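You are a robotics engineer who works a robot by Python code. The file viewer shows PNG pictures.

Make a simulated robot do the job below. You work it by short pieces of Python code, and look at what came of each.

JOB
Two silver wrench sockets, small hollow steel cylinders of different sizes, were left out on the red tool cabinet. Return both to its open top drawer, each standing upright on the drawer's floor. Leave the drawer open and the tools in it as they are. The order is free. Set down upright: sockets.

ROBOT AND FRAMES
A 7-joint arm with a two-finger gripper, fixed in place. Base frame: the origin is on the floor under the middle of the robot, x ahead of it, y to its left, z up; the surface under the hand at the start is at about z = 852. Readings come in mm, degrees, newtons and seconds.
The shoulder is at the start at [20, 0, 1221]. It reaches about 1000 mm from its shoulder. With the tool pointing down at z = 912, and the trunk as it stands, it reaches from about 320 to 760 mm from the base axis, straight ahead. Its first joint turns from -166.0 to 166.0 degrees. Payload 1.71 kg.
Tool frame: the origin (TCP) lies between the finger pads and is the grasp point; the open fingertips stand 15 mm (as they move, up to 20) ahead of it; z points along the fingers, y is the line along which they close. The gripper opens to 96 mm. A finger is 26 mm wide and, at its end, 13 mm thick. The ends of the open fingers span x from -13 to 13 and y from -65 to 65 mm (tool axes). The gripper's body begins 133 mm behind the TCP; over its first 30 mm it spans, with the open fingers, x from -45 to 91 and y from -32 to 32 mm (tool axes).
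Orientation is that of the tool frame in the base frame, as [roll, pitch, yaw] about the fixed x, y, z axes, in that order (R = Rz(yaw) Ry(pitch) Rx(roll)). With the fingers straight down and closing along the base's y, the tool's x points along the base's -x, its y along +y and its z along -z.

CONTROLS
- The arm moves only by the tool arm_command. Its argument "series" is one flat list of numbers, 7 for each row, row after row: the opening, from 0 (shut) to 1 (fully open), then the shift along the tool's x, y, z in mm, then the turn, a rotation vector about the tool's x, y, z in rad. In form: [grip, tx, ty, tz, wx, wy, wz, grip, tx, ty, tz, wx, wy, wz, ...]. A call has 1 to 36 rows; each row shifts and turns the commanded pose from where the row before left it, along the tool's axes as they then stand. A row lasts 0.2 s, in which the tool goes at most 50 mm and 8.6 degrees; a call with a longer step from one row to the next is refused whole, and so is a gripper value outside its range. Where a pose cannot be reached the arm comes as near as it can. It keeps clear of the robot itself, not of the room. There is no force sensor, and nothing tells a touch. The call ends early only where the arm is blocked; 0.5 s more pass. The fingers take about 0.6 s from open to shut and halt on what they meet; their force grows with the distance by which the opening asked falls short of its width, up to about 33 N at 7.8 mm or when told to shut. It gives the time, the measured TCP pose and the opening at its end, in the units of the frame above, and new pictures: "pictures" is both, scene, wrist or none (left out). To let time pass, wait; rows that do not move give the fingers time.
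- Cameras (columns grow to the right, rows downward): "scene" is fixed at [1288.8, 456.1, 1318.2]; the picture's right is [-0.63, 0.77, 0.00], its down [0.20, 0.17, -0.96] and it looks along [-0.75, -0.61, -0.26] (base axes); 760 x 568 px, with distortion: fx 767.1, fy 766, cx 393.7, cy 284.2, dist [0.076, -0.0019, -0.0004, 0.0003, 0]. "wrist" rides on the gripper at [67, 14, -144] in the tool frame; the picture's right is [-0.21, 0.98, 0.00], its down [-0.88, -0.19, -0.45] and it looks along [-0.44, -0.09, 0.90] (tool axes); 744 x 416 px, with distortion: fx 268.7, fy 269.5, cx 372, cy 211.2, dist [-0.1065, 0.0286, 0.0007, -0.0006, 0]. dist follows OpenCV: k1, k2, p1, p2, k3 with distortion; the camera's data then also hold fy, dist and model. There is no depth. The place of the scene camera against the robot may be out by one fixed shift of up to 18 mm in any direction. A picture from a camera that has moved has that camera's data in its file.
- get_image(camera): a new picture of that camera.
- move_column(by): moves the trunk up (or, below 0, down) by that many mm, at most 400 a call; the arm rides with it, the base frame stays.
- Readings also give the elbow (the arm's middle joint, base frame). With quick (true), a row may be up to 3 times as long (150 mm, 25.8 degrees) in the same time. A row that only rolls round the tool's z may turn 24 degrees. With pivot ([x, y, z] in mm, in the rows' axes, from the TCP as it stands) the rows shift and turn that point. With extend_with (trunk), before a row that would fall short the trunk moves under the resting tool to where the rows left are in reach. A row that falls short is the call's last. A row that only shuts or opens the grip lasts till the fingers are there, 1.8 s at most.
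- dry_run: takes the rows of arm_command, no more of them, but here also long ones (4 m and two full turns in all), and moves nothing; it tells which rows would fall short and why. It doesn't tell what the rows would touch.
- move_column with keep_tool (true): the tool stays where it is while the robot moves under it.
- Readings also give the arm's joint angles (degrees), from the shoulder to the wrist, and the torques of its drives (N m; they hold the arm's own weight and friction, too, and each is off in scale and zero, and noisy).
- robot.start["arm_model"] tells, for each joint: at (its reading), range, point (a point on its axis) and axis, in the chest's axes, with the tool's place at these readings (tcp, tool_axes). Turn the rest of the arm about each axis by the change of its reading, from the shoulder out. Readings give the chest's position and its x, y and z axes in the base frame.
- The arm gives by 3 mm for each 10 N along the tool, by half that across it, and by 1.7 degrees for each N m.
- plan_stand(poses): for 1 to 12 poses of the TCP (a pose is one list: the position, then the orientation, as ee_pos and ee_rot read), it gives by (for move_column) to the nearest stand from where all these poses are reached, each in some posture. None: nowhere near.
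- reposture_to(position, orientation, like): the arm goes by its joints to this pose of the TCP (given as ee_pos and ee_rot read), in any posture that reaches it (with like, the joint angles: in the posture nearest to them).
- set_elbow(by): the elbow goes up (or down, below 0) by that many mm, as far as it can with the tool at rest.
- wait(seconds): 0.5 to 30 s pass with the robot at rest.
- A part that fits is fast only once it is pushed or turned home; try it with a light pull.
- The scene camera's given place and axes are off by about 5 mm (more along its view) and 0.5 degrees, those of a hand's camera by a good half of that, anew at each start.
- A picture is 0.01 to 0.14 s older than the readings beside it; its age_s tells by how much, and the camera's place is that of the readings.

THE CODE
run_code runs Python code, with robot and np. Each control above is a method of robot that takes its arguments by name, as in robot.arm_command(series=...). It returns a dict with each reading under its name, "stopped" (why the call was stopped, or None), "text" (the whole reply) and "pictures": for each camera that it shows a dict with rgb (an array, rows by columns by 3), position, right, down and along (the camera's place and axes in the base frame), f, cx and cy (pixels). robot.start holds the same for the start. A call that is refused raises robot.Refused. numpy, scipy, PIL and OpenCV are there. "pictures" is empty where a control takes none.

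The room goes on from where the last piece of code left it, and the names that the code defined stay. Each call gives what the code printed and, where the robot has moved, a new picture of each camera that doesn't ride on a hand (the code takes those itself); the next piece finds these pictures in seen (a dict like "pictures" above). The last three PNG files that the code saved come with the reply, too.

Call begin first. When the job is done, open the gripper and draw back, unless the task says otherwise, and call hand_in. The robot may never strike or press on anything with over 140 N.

Request:
begin()

```text
The code runs in /workdir/runs/start0.
clock: 0.0
ee_pos: [504.6, 164.2, 1241.4]
ee_rot: [179.9, -0.1, -180.0]
grip_width: 95.9
joint angles: [-21.0, 17.6, -1.6, 93.5, 0.2, 68.0, 19.3]
joint torques: [1.38, -15.34, 1.72, -7.1, -0.08, -0.01, -0.01]
elbow: [169.1, 55.2, 1590.6]
trunk travel left (down, up): [-300.0, 86.0]
chest position: [20.9, -1.0, 1219.9]
chest axes: [[0.9999, 0.0004, -0.0166], [-0.0004, 1.0, 0.0], [0.0166, 0.0001, 0.9999]]
at 0 s; pictures: scene
```

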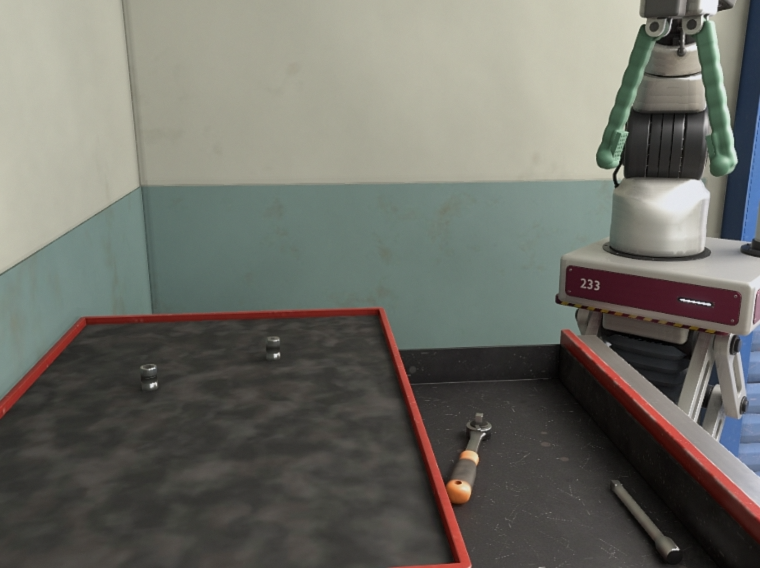

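```python
from PIL import Image
import cv2
print(robot.start.keys())
print({k:v for k,v in robot.start.items() if k not in ('pictures',)})
r=robot.get_image(camera='wrist')
print(r.keys())
p=r['pictures']['wrist']
print({k:v for k,v in p.items() if k!='rgb'})
Image.fromarray(p['rgb']).resize((1488,832),Image.LANCZOS).save('w0.png')
r=robot.get_image(camera='scene')
s=r['pictures']['scene']
print({k:v for k,v in s.items() if k!='rgb'})
Image.fromarray(s['rgb']).resize((1520,1136),Image.LANCZOS).save('s0.png')
W0=p;S0=s
```

```text
dict_keys(['stopped', 'text', 'clock', 'ee_pos', 'ee_rot', 'grip_width', 'joint angles', 'joint torques', 'elbow', 'trunk travel left (down, up)', 'chest position', 'chest axes', 'pictures', 'arm_model'])
{'stopped': None, 'text': 'clock: 0.0\nee_pos: [504.6, 164.2, 1241.4]\nee_rot: [179.9, -0.1, -180.0]\ngrip_width: 95.9\njoint angles: [-21.0, 17.6, -1.6, 93.5, 0.2, 68.0, 19.3]\njoint torques: [1.38, -15.34, 1.72, -7.1, -0.08, -0.01, -0.01]\nelbow: [169.1, 55.2, 1590.6]\ntrunk travel left (down, up): [-300.0, 86.0]\nchest position: [20.9, -1.0, 1219.9]\nchest axes: [[0.9999, 0.0004, -0.0166], [-0.0004, 1.0, 0.0], [0.0166, 0.0001, 0.9999]]', 'clock': 0.0, 'ee_pos': [504.6, 164.2, 1241.4], 'ee_rot': [179.9, -0.1, -180.0], 'grip_width': 95.9, 'joint angles': [-21.0, 17.6, -1.6, 93.5, 0.2, 68.0, 19.3], 'joint torques': [1.38, -15.34, 1.72, -7.1, -0.08, -0.01, -0.01], 'elbow': [169.1, 55.2, 1590.6], 'trunk travel left (down, up)': [-300.0, 86.0], 'chest position': [20.9, -1.0, 1219.9], 'chest axes': [[0.9999, 0.0004, -0.0166], [-0.0004, 1.0, 0.0], [0.0166, 0.0001, 0.9999]], 'arm_model': {'at': [-20.98, 17.62, -1.61, 93.49, 0.23, 68.05, 19.31], 'range': [[-164.0, 164.0], [-84.0, 118.0], [-147.0, 147.0], [2.0, 147.0], [-164.0, 164.0], [-115.0, 115.0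], [-172.0, 172.0]], 'point': [[2.5, -0.1, -168.9], [-0.3, -0.1, 0.4], [31.9, 13.0, 116.1], [141.9, 55.7, 374.9], [250.1, 93.8, 373.8], [453.5, 164.4, 294.5], [455.8, 164.4, 224.6]], 'axis': [[0.0166, 0.0, -0.9999], [-0.358, 0.9337, -0.0059], [0.2668, 0.1083, 0.9577], [-0.3327, 0.9429, -0.014], [0.8866, 0.3077, -0.3453], [-0.3314, 0.9434, -0.0102], [0.0322, 0.0005, -0.9995]], 'slides': [False, False, False, False, False, False, False], 'tcp': [461.8, 164.5, 37.7], 'tool_axes': [[-0.9995, -0.0009, -0.0322], [-0.0009, 1.0, 0.0005], [0.0322, 0.0005, -0.9995]]}}
dict_keys(['stopped', 'text', 'taken', 'pictures'])
{'position': array([ 437. ,  179.4, 1386.6]), 'right': array([ 2.058e-01,  9.786e-01, -1.000e-04]), 'down': array([ 0.8777, -0.1846,  0.4422]), 'along': array([ 0.4328, -0.0911, -0.8969]), 'f': 268.7, 'cx': 372.0, 'cy': 211.2, 'fy': 269.5, 'dist': array([-0.1065,  0.0286,  0.0007, -0.0006,  0.    ]), 'model': 'radial', 'age_s': 0.047}
{'position': array([1288.8,  456.1, 1318.2]), 'right': array([-0.6321,  0.7749,  0.    ]), 'down': array([ 0.2041,  0.1665, -0.9647]), 'along': array([-0.7475, -0.6098, -0.2634]), 'f': 767.1, 'cx': 393.7, 'cy': 284.2, 'fy': 766.0, 'dist': array([ 0.076 , -0.0019, -0.0004,  0.0003,  0.    ]), 'model': 'radial', 'age_s': 0.1}
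at 0 s; pictures: w0.png, s0.png
```

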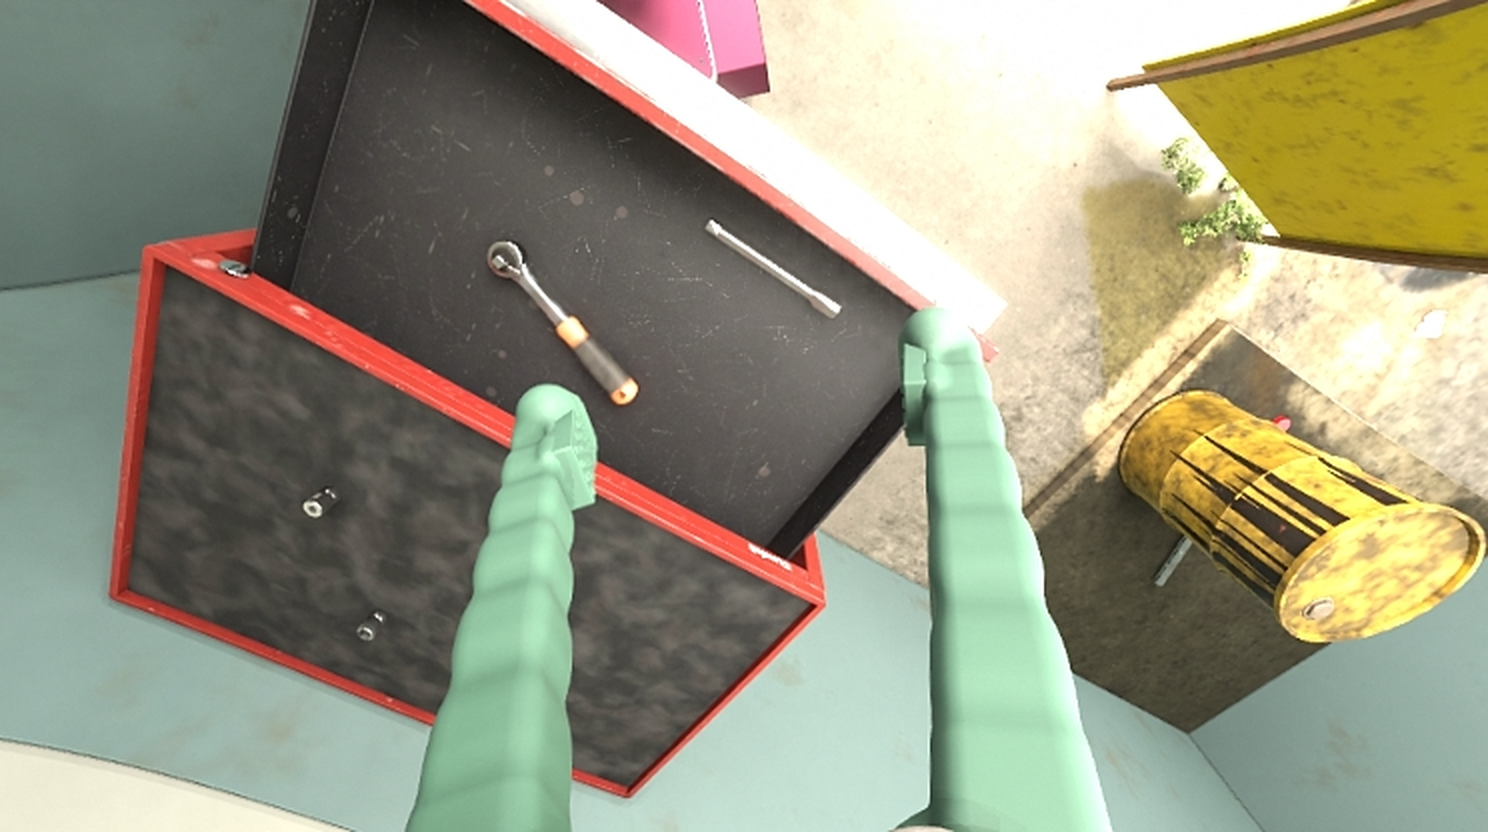

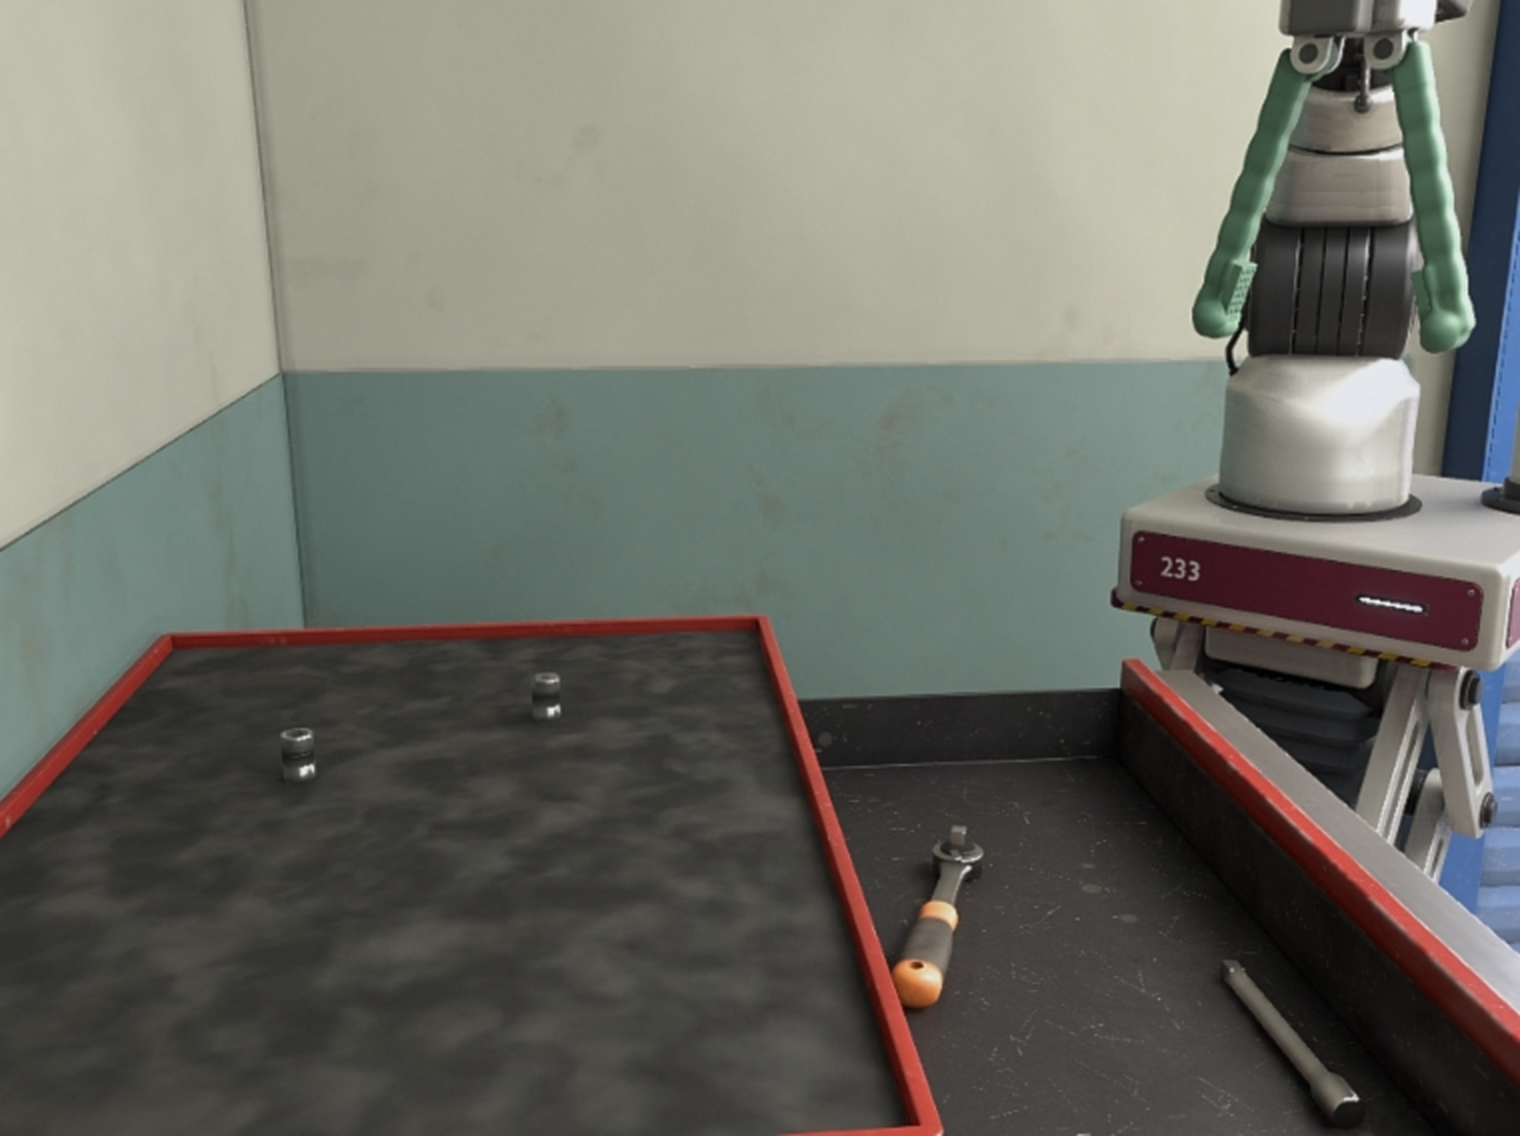

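```python
from scipy.spatial.transform import Rotation as Rot
def K(p): return np.array([[p['f'],0,p['cx']],[0,p.get('fy',p['f']),p['cy']],[0,0,1.]])
def Rc(p):
    M=np.array([p['right'],p['down'],p['along']]).T
    u,s,vt=np.linalg.svd(M); return u@vt
def ray(p,uv):
    n=cv2.undistortPointsIter(np.array([[uv]],float),K(p),np.array(p['dist'],float),None,None,(3,100,1e-10))[0,0]
    d=Rc(p)@np.array([n[0],n[1],1]); return np.array(p['position'],float),d/np.linalg.norm(d)
def proj(p,X):
    X=np.atleast_2d(np.array(X,float)); c=(X-p['position'])@Rc(p)
    return cv2.projectPoints(c,np.zeros(3),np.zeros(3),K(p),np.array(p['dist'],float))[0][:,0]
def onz(p,uv,z):
    o,d=ray(p,uv); return o+d*(z-o[2])/d[2]
def tri(obs):
    A=np.zeros((3,3));b=np.zeros(3);rs=[]
    for p,uv in obs:
        o,d=ray(p,uv);M=np.eye(3)-np.outer(d,d);A+=M;b+=M@o;rs.append((o,M))
    X=np.linalg.solve(A,b); return X,[round(float(np.linalg.norm(M@(X-o))),1) for o,M in rs]
np.set_printoptions(precision=1,suppress=True)
pts={'sA top':((313,509),(546,678)),'sB top':((366,633),(297,734)),'corner far front':((146,247),(765,617)),'corner far back':((111,598),(163,636)),'corner near front':((824,602),(941,1131)),'ratchet top':((497,261),(959,830)),'rat end':((625,393),(917,975)),'ext small':((712,227),(1232,968)),'ext big':((835,310),(1348,1108))}
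for k,(a,b) in pts.items():
    print(k,tri([(W0,np.array(a)/2-0.25),(S0,np.array(b)/2-.25)]))
```

```text
sA top (array([ 635.3, -290.4,  978.9]), [4.7, 4.7])
sB top (array([ 799.5, -328.4,  979.5]), [4.2, 4.2])
corner far front (array([ 379.6, -313.8,  956.3]), [5.0, 5.0])
corner far back (array([ 710.5, -640.3,  958.2]), [5.7, 5.7])
corner near front (array([863.8, 179. , 963.9]), [3.6, 3.6])
ratchet top (array([467.3, -66.5, 870.7]), [2.8, 2.8])
rat end (array([628.7,  10.7, 860.9]), [2.2, 2.2])
ext small (array([485.5, 138.4, 848.5]), [1.1, 1.1])
ext big (array([588.1, 241.8, 855.1]), [1.3, 1.3])
at 0 s; pictures: none, as the robot has not moved
```

```python
state={'r':robot.start,'g':1.0}
def RM(rot): return Rot.from_euler('xyz',rot,degrees=True).as_matrix()
def pose(): 
    r=state['r']; return np.array(r['ee_pos'],float),RM(r['ee_rot'])
def TR(yaw,tilt=0):
    # tool down; fingers lean outward along heading yaw by tilt
    return Rot.from_euler('z',yaw,degrees=True).as_matrix()@Rot.from_euler('y',-tilt,degrees=True).as_matrix()@np.diag([-1.,1,-1])
def eul(R): return list(Rot.from_matrix(R).as_euler('xyz',degrees=True))
def rows_to(P,R,g,step=30,astep=6,P0=None,R0=None,ease=True):
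    if P0 is None: P0,R0=pose()
    P=np.array(P,float);rv=Rot.from_matrix(R0.T@R).as_rotvec()
    n=int(max(1,np.ceil(np.linalg.norm(P-P0)/step),np.ceil(np.degrees(np.linalg.norm(rv))/astep)))
    w=np.ones(n)
    if ease and n>=2: w=np.r_[0.35,0.7,np.ones(n-2),0.7,0.35]; w=w if w.sum()>=n else np.r_[0.35,0.7,np.ones(n-1),0.7,0.35]
    w=w/w.sum();out=[];Rk=R0
    for a in w:
        out+=[g]+list(Rk.T@(P-P0)*a)+list(rv*a); Rk=Rk@Rot.from_rotvec(rv*a).as_matrix()
    return [float(x) for x in out]
def show(r):
    print('t',r['clock'],'pos',r['ee_pos'],'rot',r['ee_rot'],'w',r['grip_width'],'stop',r['stopped'],'\n  q',r['joint angles'],'tau',r['joint torques'],'elbow',r['elbow'])
def go(P,R=None,g=None,step=30,astep=6,pictures=None,quiet=False):
    if R is None: R=pose()[1]
    if g is None: g=state['g']
    s=rows_to(P,R,g,step,astep)
    for i in range(0,len(s),252):
        kw={'pictures':pictures} if (pictures and i+252>=len(s)) else {}
        r=robot.arm_command(series=s[i:i+252],**kw); state['r']=r; state['g']=g
        if r['stopped']: print(r['text']);break
    if not quiet: show(r)
    return r
def grip(g,n=1):
    r=robot.arm_command(series=[g,0,0,0,0,0,0]*n); state['r']=r; state['g']=g; show(r); return r
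def snap(cam,name=None,crop=None,sc=2):
    p=robot.get_image(camera=cam)['pictures'][cam]
    if name: save(p,name,crop,sc)
    return p
def save(p,name,crop=None,sc=2):
    im=Image.fromarray(p['rgb'])
    if crop is not None: im=im.crop([int(c) for c in crop])
    im.resize((int(im.width*sc),int(im.height*sc)),Image.BICUBIC).save(name)
print(eul(TR(0,0)),TR(0,30))
for nm,P in (('A',[635,-290,972]),('B',[800,-328,972])):
    yaw=np.degrees(np.arctan2(P[1],P[0]))
    for t in (0,15,20,25,30,35,40):
        try:
            a=robot.plan_stand(poses=[P+[float(x) for x in eul(TR(yaw,t))]])
            print(nm,t,a['text'])
        except Exception as e: print(nm,t,e)
```

```text
[np.float64(180.0), np.float64(0.0), np.float64(180.0)] [[-0.9  0.   0.5]
 [ 0.   1.   0. ]
 [-0.5  0.  -0.9]]
A 0 by: 0.0
A 15 by: 0.0
A 20 by: 0.0
A 25 by: 0.0
A 30 by: 0.0
A 35 by: 0.0
A 40 by: 0.0
B 0 by: None
B 15 by: None
B 20 by: None
B 25 by: None
B 30 by: None
B 35 by: 0.0
B 40 by: 0.0
at 0 s; pictures: scene
```

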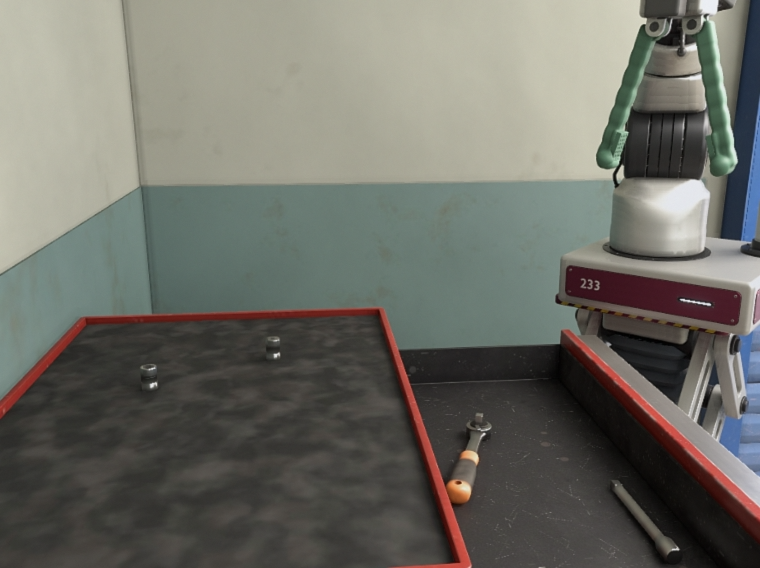

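```python
views=[]
r=go([560,-60,1150],TR(-10,0),1.0,step=40,pictures='wrist'); views.append(r['pictures']['wrist']); save(views[-1],'w1.png')
r=go([635,-290,1080],TR(-24.5,0),1.0,step=40,pictures='wrist'); views.append(r['pictures']['wrist']); save(views[-1],'w2.png')
```

```text
t 3.0 pos [558.3, -62.5, 1151.1] rot [-179.8, -0.1, 170.1] w 95.9 stop None 
  q [1.1, 26.5, -7.8, 95.8, 4.2, 57.2, -0.5] tau [1.3, -17.93, 0.94, -6.88, -0.11, -0.06, -0.1] elbow [233.9, -8.2, 1567.4]
t 5.3 pos [635.0, -287.9, 1076.8] rot [179.6, 0.0, 155.4] w 95.9 stop None 
  q [21.2, 50.8, -10.1, 63.6, 9.5, 65.4, -6.9] tau [1.33, -24.37, -0.36, -6.75, -0.2, -0.08, 0.0] elbow [332.2, -128.1, 1446.2]
at 5 s; pictures: scene, w1.png, w2.png
```

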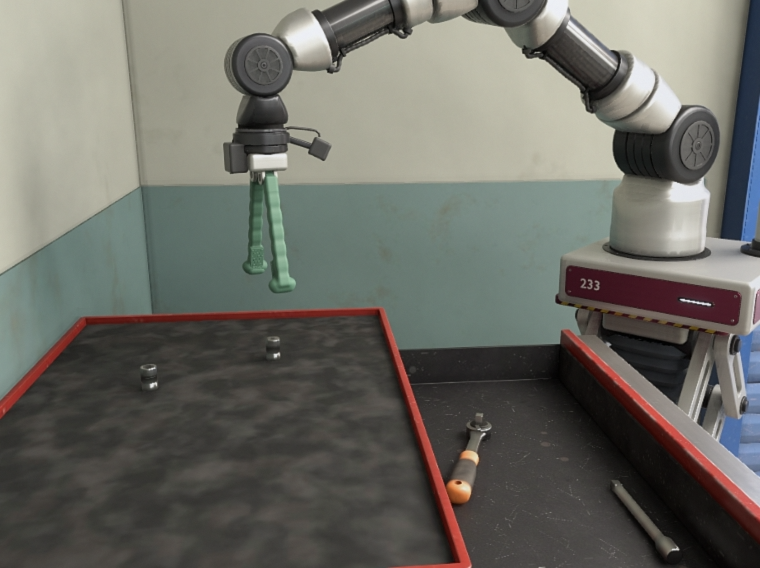

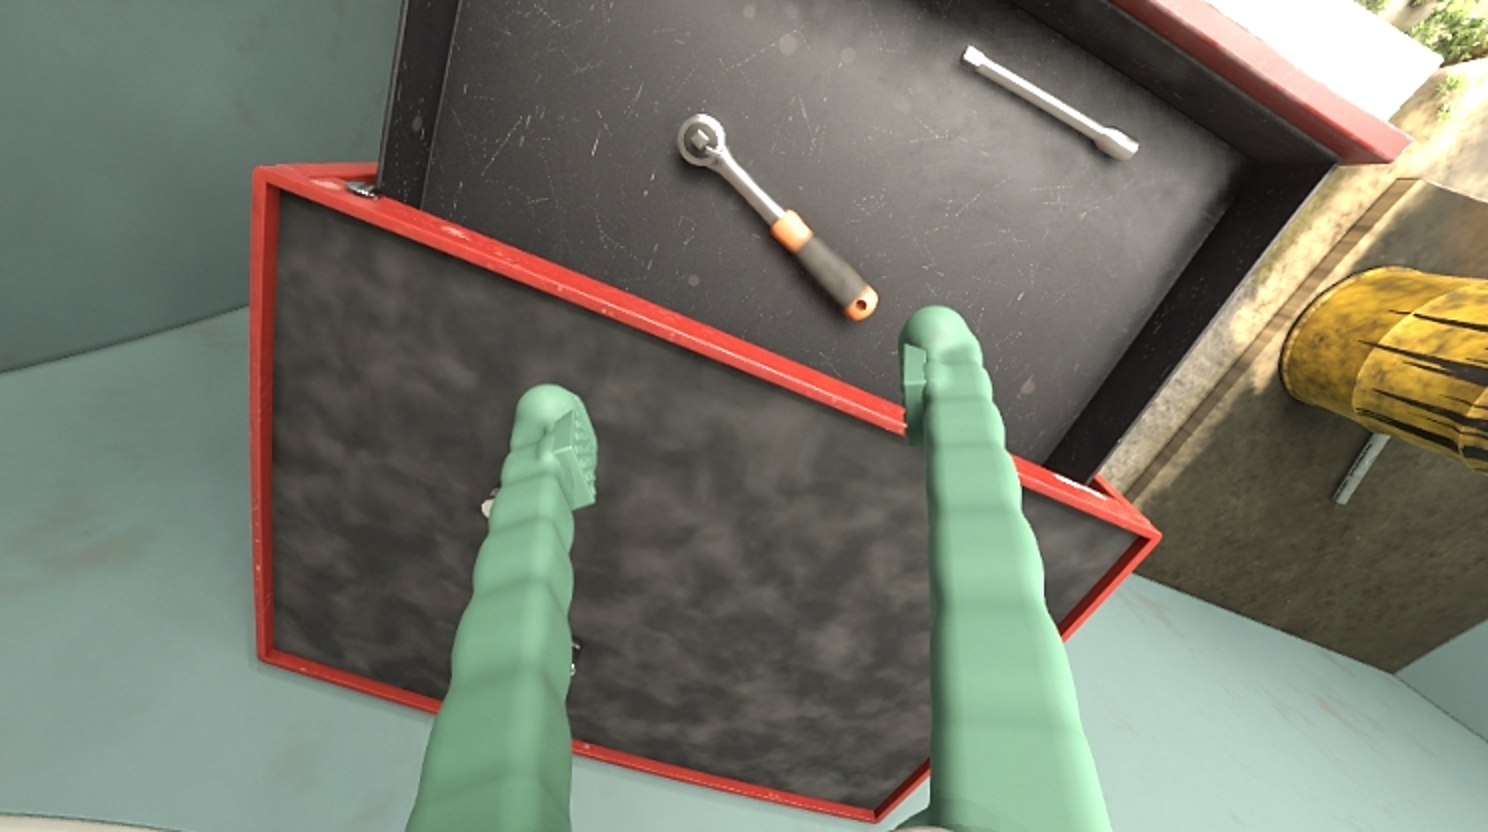

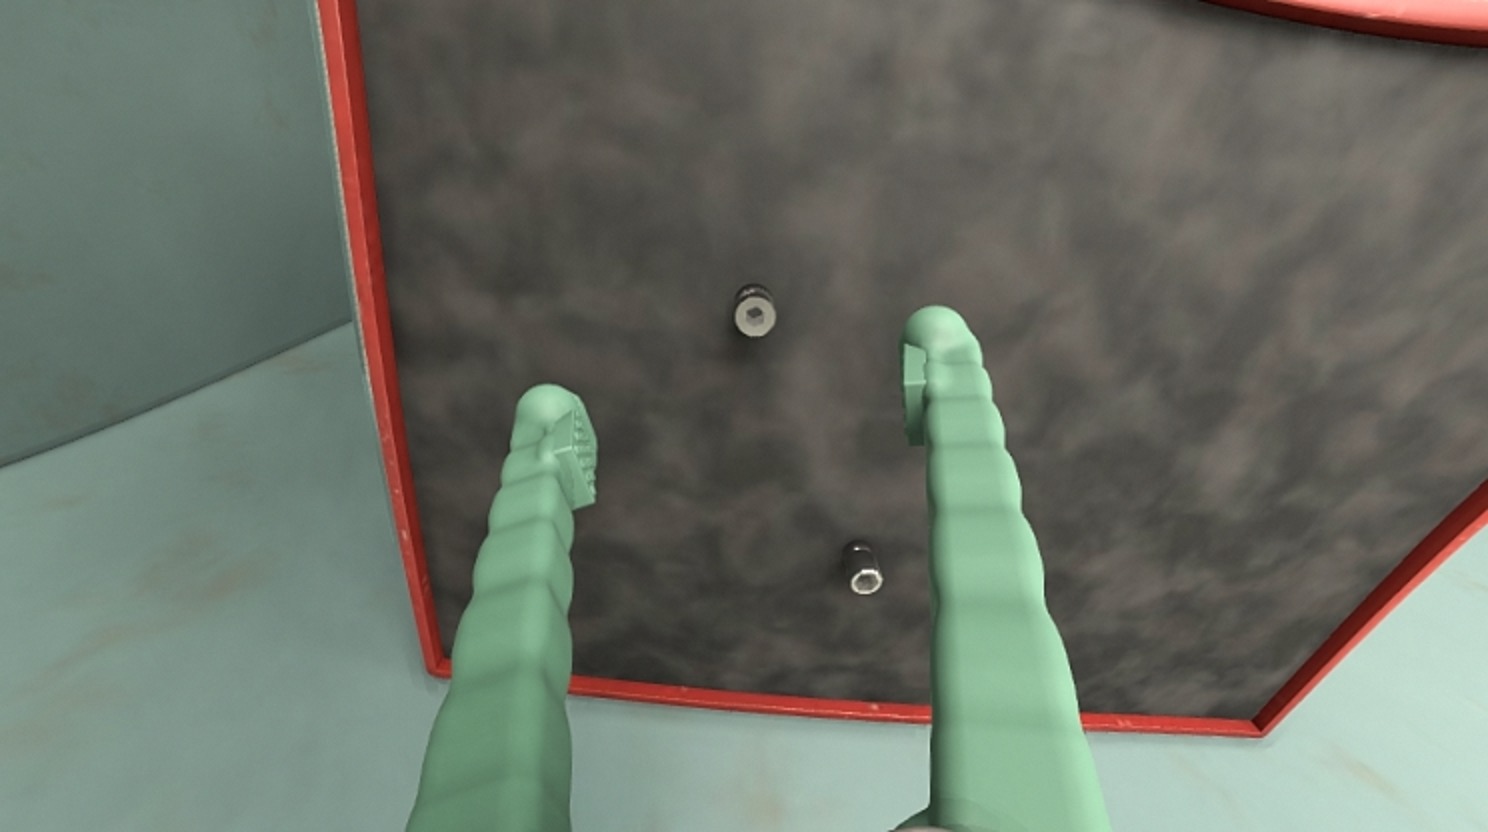

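```python
V=[]
def rec(name=None,crop=None,sc=2):
    p=snap('wrist',name,crop,sc); p['P'],p['R']=pose(); V.append(p); return p
rec()
r=grip(0.2)
pc=rec('wc.png',(272,90,472,290),5)
sc_=snap('scene','sc.png',(200,150,340,400),5)
print(proj(pc,pose()[0]),proj(sc_,pose()[0]))
r=grip(0.0)
pc0=rec('wc0.png',(272,90,472,290),5)
r=grip(1.0)
```

```text
t 6.7 pos [634.8, -287.9, 1077.3] rot [179.6, 0.0, 155.4] w 19.1 stop None 
  q [21.2, 50.8, -10.1, 63.4, 9.4, 65.8, -6.8] tau [1.28, -24.29, 0.12, -6.7, -0.07, -0.01, -0.06] elbow [330.1, -130.7, 1445.9]
[[374.1 206.5]] [[269.1 265.1]]
t 7.2 pos [633.9, -288.0, 1078.7] rot [179.6, -0.1, 155.4] w 0.2 stop None 
  q [21.1, 50.8, -10.2, 63.4, 9.4, 65.9, -6.8] tau [1.41, -23.94, 0.0, -7.24, -0.1, 0.06, -0.04] elbow [328.4, -127.0, 1444.7]
t 8.4 pos [634.7, -287.6, 1077.7] rot [179.8, -0.1, 155.5] w 95.7 stop None 
  q [21.1, 50.8, -10.2, 63.4, 9.3, 65.8, -6.8] tau [1.2, -23.64, -0.32, -7.17, -0.13, 0.16, 0.01] elbow [328.4, -127.0, 1444.7]
at 8 s; pictures: scene, wc.png, sc.png, wc0.png
```

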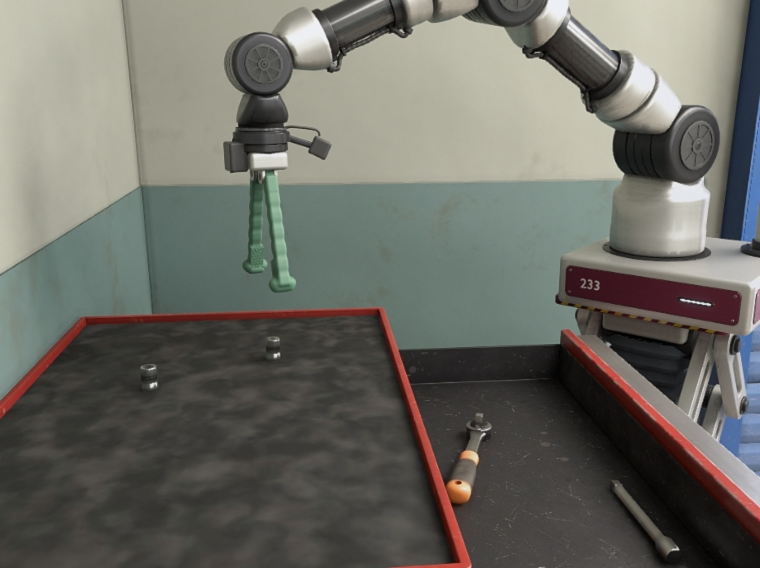

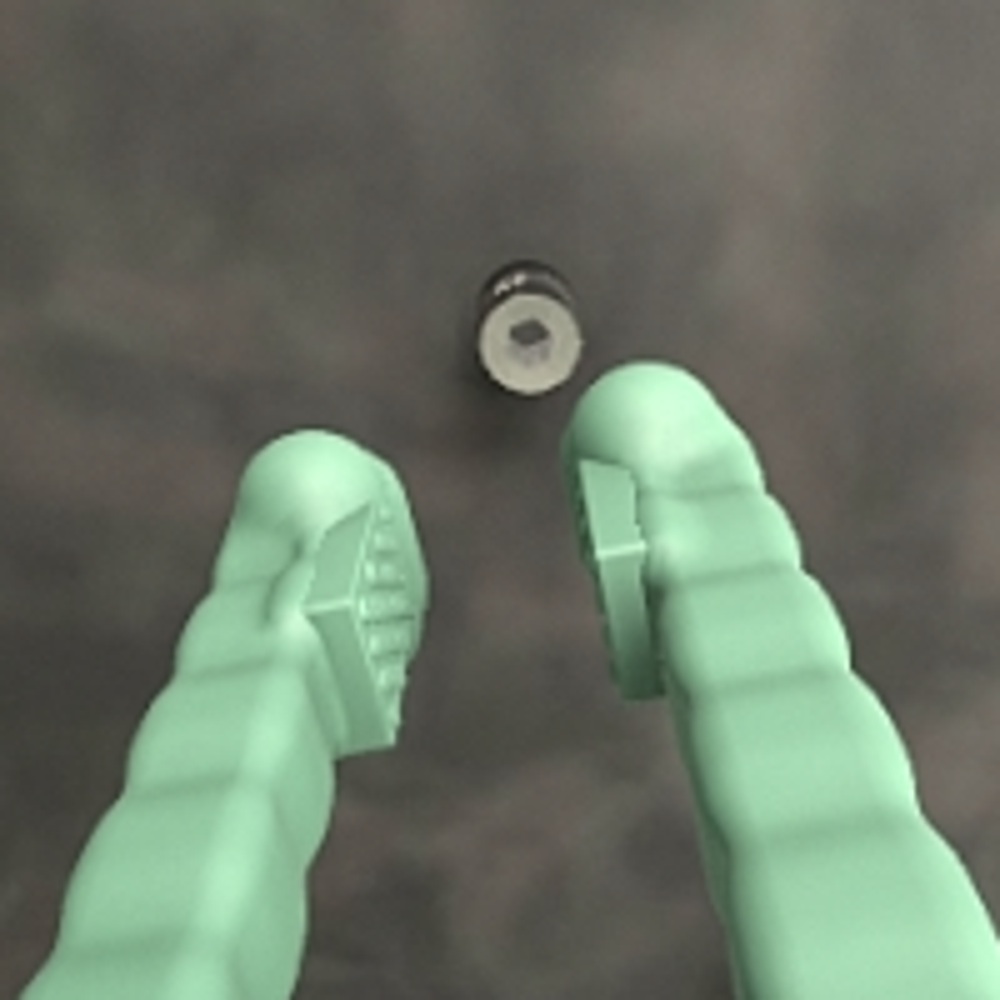

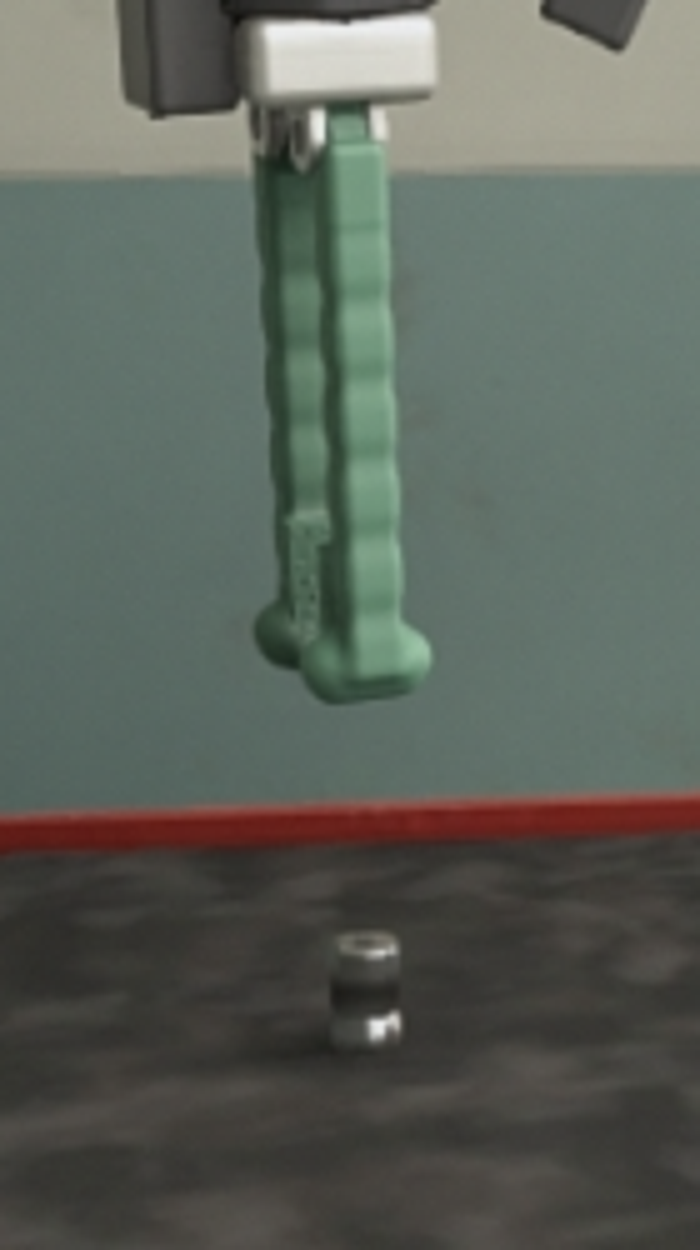

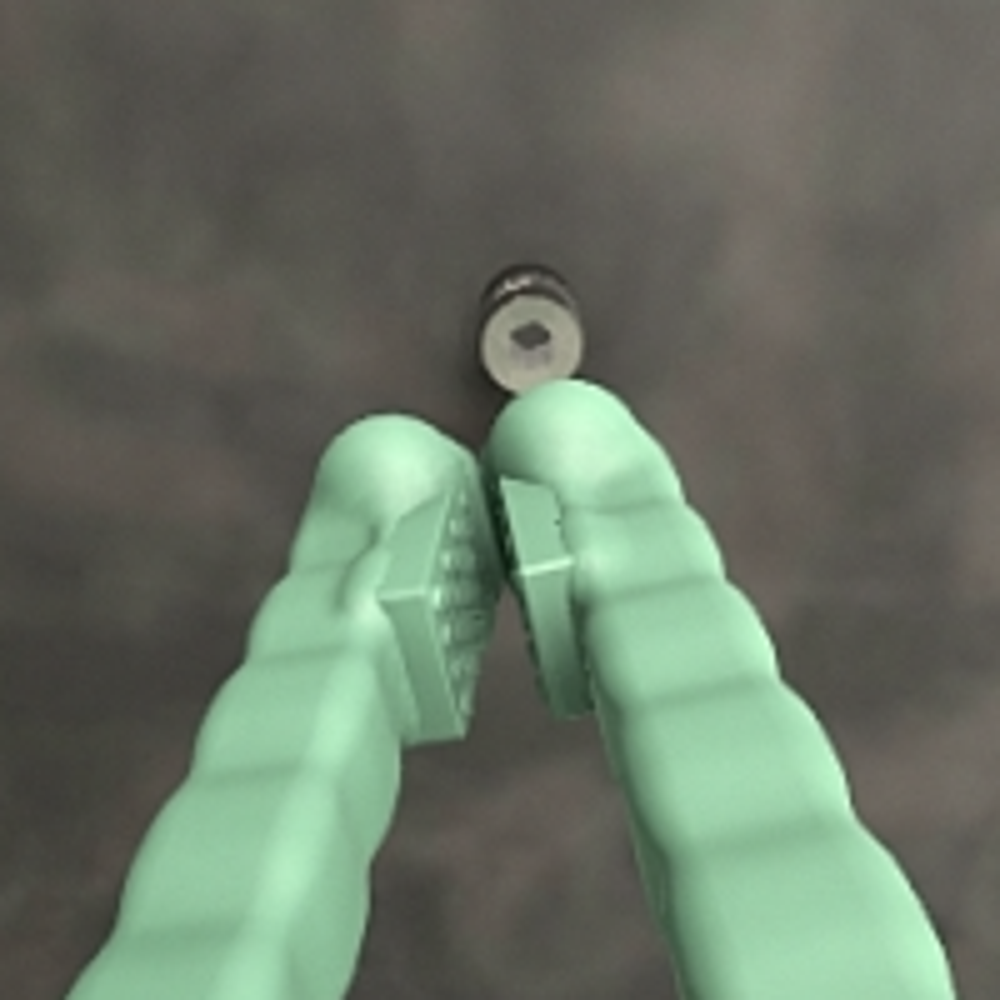

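```python
def crops(items,name,half=30,sc=8,cols=4):
    # items: (pic, X)
    tiles=[];org=[]
    for p,X in items:
        c=proj(p,X)[0] if len(X)==3 else np.array(X)
        x0,y0=int(round(c[0]))-half,int(round(c[1]))-half
        im=Image.fromarray(p['rgb']).crop((x0,y0,x0+2*half,y0+2*half)).resize((2*half*sc,2*half*sc),Image.BICUBIC)
        tiles.append(im);org.append((x0,y0))
    w=2*half*sc;rows=(len(tiles)+cols-1)//cols
    out=Image.new('RGB',(w*min(cols,len(tiles)),w*rows))
    for i,t in enumerate(tiles): out.paste(t,((i%cols)*w,(i//cols)*w))
    out.save(name);return org
for P,R in (([620,-280,1060],TR(-85,0)),([640,-290,1050],TR(40,0)),([635,-290,1035],TR(-24.5,0)),([710,-305,1060],TR(-23,25)),([770,-316,1035],TR(-22.3,40))):
    r=go(P,R,1.0); 
    if r['stopped']: break
    robot.wait(seconds=0.5); state['r']=robot.wait(seconds=0.5); rec()
A=np.array([635,-290,979.]);B=np.array([800,-328,979.])
idx=[0,3,4,5,6,7]
oA=crops([(V[i],A) for i in idx],'cA.png',half=25,sc=8,cols=3)
oB=crops([(V[i],B) for i in idx],'cB.png',half=25,sc=8,cols=3)
print(oA,oB); save(V[-1],'w.png')
```

```text
t 11.3 pos [617.9, -280.1, 1061.3] rot [179.9, 0.1, 95.0] w 95.7 stop None 
  q [13.8, 50.3, -23.0, 70.6, 20.3, 62.0, 46.4] tau [0.89, -23.53, -2.28, -6.61, -0.06, -0.07, -0.03] elbow [337.6, -94.3, 1449.6]
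t 17.4 pos [642.7, -289.8, 1051.1] rot [-179.8, 0.2, -140.3] w 95.7 stop None 
  q [28.3, 53.3, 5.1, 62.8, -4.0, 63.0, -63.2] tau [1.22, -24.83, 1.82, -6.78, -0.23, -0.07, 0.03] elbow [324.3, -159.6, 1427.2]
t 21.2 pos [632.0, -290.9, 1034.3] rot [-179.8, -0.2, 155.5] w 95.7 stop None 
  q [21.8, 53.5, -8.6, 65.7, 8.2, 60.6, -6.5] tau [1.12, -24.06, 0.04, -6.92, -0.04, -0.11, -0.04] elbow [339.8, -135.1, 1429.8]
t 23.9 pos [710.8, -304.8, 1059.1] rot [179.9, 25.2, 156.7] w 95.7 stop None 
  q [20.7, 48.4, -7.0, 76.3, 12.3, 29.8, -10.1] tau [1.28, -23.66, 0.14, -7.01, -0.07, -0.91, -0.09] elbow [321.8, -121.5, 1462.6]
t 26.4 pos [772.9, -315.6, 1037.7] rot [179.7, 40.0, 157.7] w 95.7 stop None 
  q [22.9, 53.8, -1.4, 75.6, 13.5, 10.1, -13.4] tau [1.54, -25.26, 1.73, -6.72, -0.15, -1.24, -0.03] elbow [338.3, -136.2, 1428.1]
[(345, 137), (366, 150), (351, 138), (352, 152), (284, 8), (99, -261)] [(402, 265), (539, 170), (246, 258), (414, 294), (369, 175), (343, 133)]
at 27 s; pictures: scene, cA.png, cB.png, w.png
```

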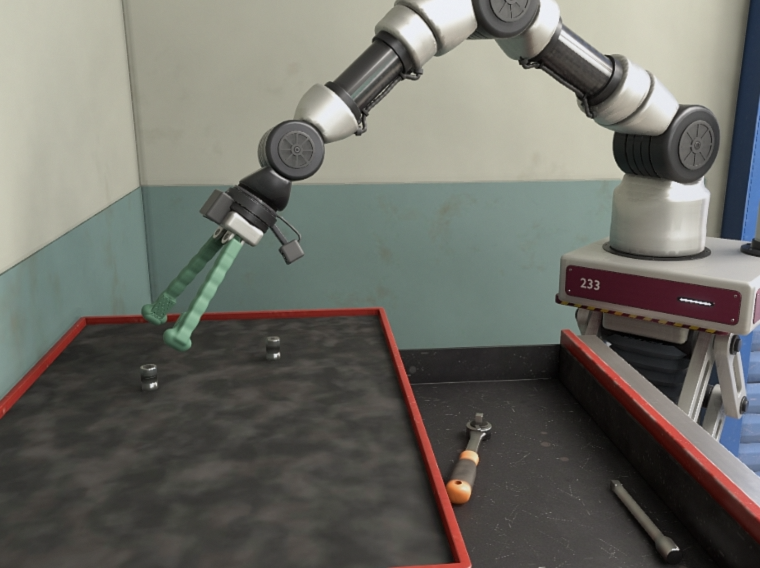

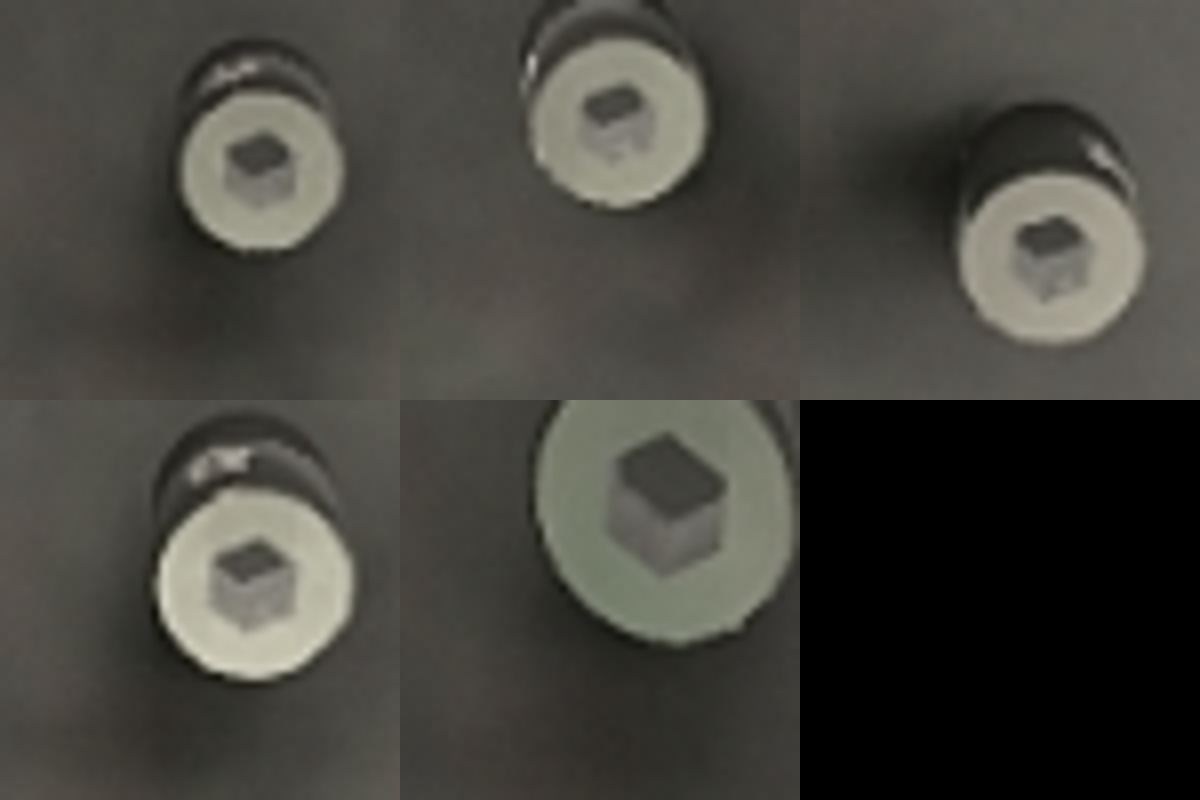

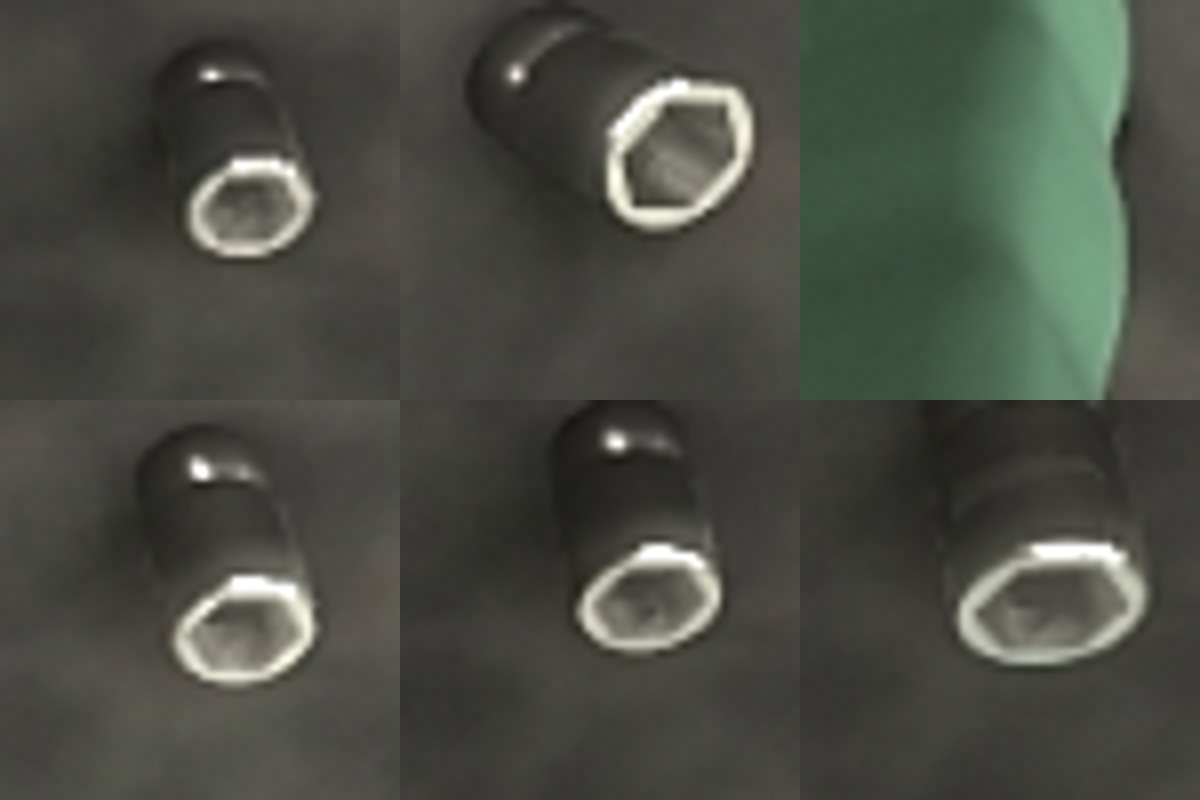

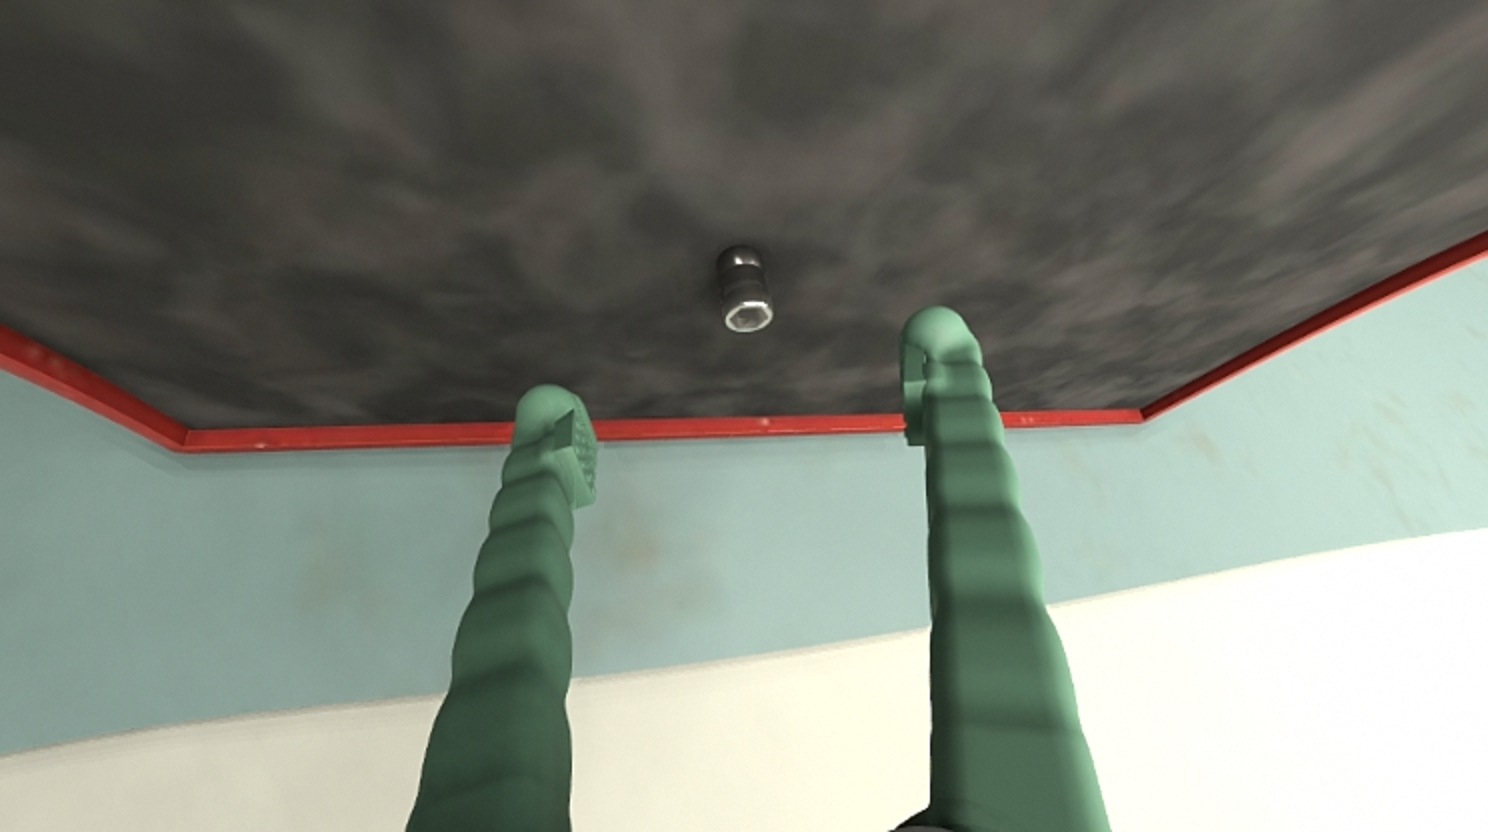

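```python
from scipy.optimize import least_squares
def px(o,t,sc=8): return np.array(o)+np.array(t)/sc-0.5
obsA=[(V[idx[i]],px(oA[i],t)) for i,t in ((0,(262,171)),(1,(218,122)),(2,(251,257)),(3,(255,184)),(4,(267,105)))]
obsB=[(V[idx[i]],px(oB[i],t)) for i,t in ((0,(251,208)),(1,(280,155)),(3,(245,231)),(4,(250,198)),(5,(252,204)))]
print(tri(obsA),tri(obsB))
def corr(p,c):
    q=dict(p);R=Rc(p);R2=R@Rot.from_rotvec(c[3:6]).as_matrix()
    q['position']=np.array(p['position'])+R@c[:3];q['right'],q['down'],q['along']=R2.T;return q
def ba(tracks,sig=0.6):
    X0=np.concatenate([tri(t)[0] for t in tracks])
    def f(x):
        c=x[:6];res=[c[:3]/3.0,c[3:]/np.radians(0.35)]
        for i,t in enumerate(tracks):
            X=x[6+3*i:9+3*i]
            for p,uv in t: res.append((proj(corr(p,c),X)[0]-uv)/sig)
        return np.concatenate(res)
    s=least_squares(f,np.r_[np.zeros(6),X0],x_scale='jac')
    cov=np.linalg.inv(s.jac.T@s.jac)
    return s.x[:6],s.x[6:].reshape(-1,3),s.fun[6:]*sig,np.sqrt(np.diag(cov))
c,X,res,sd=ba([obsA,obsB])
print(c[:3],np.degrees(c[3:]),X,res,sd)
# compare camera pose vs tool
for p in V: print((p['position']-p['P'])@p['R'])
```

```text
(array([ 636.3, -283.1,  976.8]), [0.3, 1.8, 1.7, 2.1, 3.2]) (array([ 813.3, -327.2,  971.7]), [1.8, 1.8, 2.7, 2.1, 1.8])
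[2.  2.6 6.3] [-0.3  0.1 -0.5] [[ 637.4 -282.3  992.6]
 [ 798.9 -321.   989. ]] [-0.2 -0.1 -0.6  0.4 -0.9 -0.1  2.  -0.8 -0.6  0.4 -0.9  0.2 -0.   0.6
  1.1 -0.7  0.   0.8  0.2 -0.5] [0.9 1.8 0.6 0.  0.  0.  0.3 0.3 4.1 2.5 1.1 3.2]
[  67.4   13.6 -143.8]
[  66.8   13.1 -144.4]
[  66.5   13.5 -143.1]
[  67.1   15.5 -143.7]
[  67.9   15.1 -142.5]
[  66.1   12.7 -143.1]
[  68.    14.6 -143. ]
[  68.9   13.3 -142.4]
at 27 s; pictures: none, as the robot has not moved
```

```python
SV=[]
def rec2():
    state['r']=robot.wait(seconds=0.5); p=rec(); s=snap('scene'); s['P'],s['R']=pose(); s['w']=state['r']['grip_width']; SV.append(s); return p,s
rec2()
for P,R in (([700,-230,1090],TR(-20,10)),([540,-330,1070],TR(-20,0)),([560,-180,1070],TR(-20,0)),([440,-120,1060],TR(0,0)),([470,40,1050],TR(-60,0)),([600,110,1040],TR(25,0))):
    r=go(P,R,1.0,step=40); 
    if r['stopped']: break
    rec2()
print(len(V))
ims=[Image.fromarray(p['rgb']) for p in V[-6:]]
out=Image.new('RGB',(1488,1248))
for i,t in enumerate(ims): out.paste(t,((i%2)*744,(i//2)*416))
out.save('m.png')
r=grip(0.2); p,s=rec2()
crops([(s,pose()[0]+[0,0,30])],'f.png',half=80,sc=6)
```

```text
t 29.9 pos [698.5, -231.3, 1087.0] rot [-180.0, 9.8, 160.1] w 95.7 stop None 
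  q [14.3, 49.0, -10.0, 66.1, 9.6, 54.9, -4.9] tau [0.82, -24.45, -0.23, -6.89, -0.12, -0.36, -0.02] elbow [338.6, -88.6, 1458.1]
t 32.2 pos [541.5, -328.4, 1070.5] rot [179.9, 0.2, 159.7] w 95.7 stop None 
  q [27.4, 41.9, -9.6, 83.0, 8.6, 54.7, -19.2] tau [1.4, -20.89, -0.15, -6.86, -0.14, 0.15, -0.05] elbow [278.3, -143.8, 1496.3]
t 34.3 pos [558.7, -179.7, 1068.9] rot [-179.8, 0.1, 160.3] w 95.7 stop None 
  q [12.5, 35.7, -9.7, 95.3, 7.7, 48.5, -5.5] tau [1.69, -19.44, 0.83, -6.17, -0.01, 0.15, -0.03] elbow [280.4, -61.4, 1525.6]
t 36.5 pos [440.7, -118.7, 1061.8] rot [-179.9, -0.3, -180.0] w 95.7 stop None 
  q [12.8, 22.5, -4.7, 122.1, 3.3, 34.8, -19.8] tau [1.76, -14.45, 1.7, -4.82, -0.05, 0.01, -0.06] elbow [203.8, -46.0, 1578.3]
t 39.9 pos [472.2, 38.7, 1049.0] rot [179.8, -0.1, 120.1] w 95.7 stop None 
  q [-22.3, 26.6, -21.5, 119.9, 16.8, 35.2, 49.2] tau [1.54, -15.22, -0.01, -5.08, -0.05, -0.14, -0.04] elbow [221.6, 66.9, 1564.2]
t 44.3 pos [601.2, 107.7, 1040.3] rot [-180.0, -0.2, -155.5] w 95.7 stop None 
  q [-10.2, 40.6, 1.4, 90.5, -1.7, 48.1, -12.2] tau [0.88, -20.78, 1.7, -6.45, 0.01, 0.06, 0.06] elbow [307.3, 50.2, 1502.6]
15
t 45.5 pos [601.2, 107.4, 1040.2] rot [-179.9, -0.3, -155.0] w 18.9 stop None 
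  q [-10.0, 40.7, 1.5, 90.5, -1.8, 48.2, -12.6] tau [1.34, -20.86, 2.14, -6.27, -0.08, 0.04, -0.03] elbow [303.8, 50.7, 1500.6]
at 46 s; pictures: scene, m.png, f.png
```

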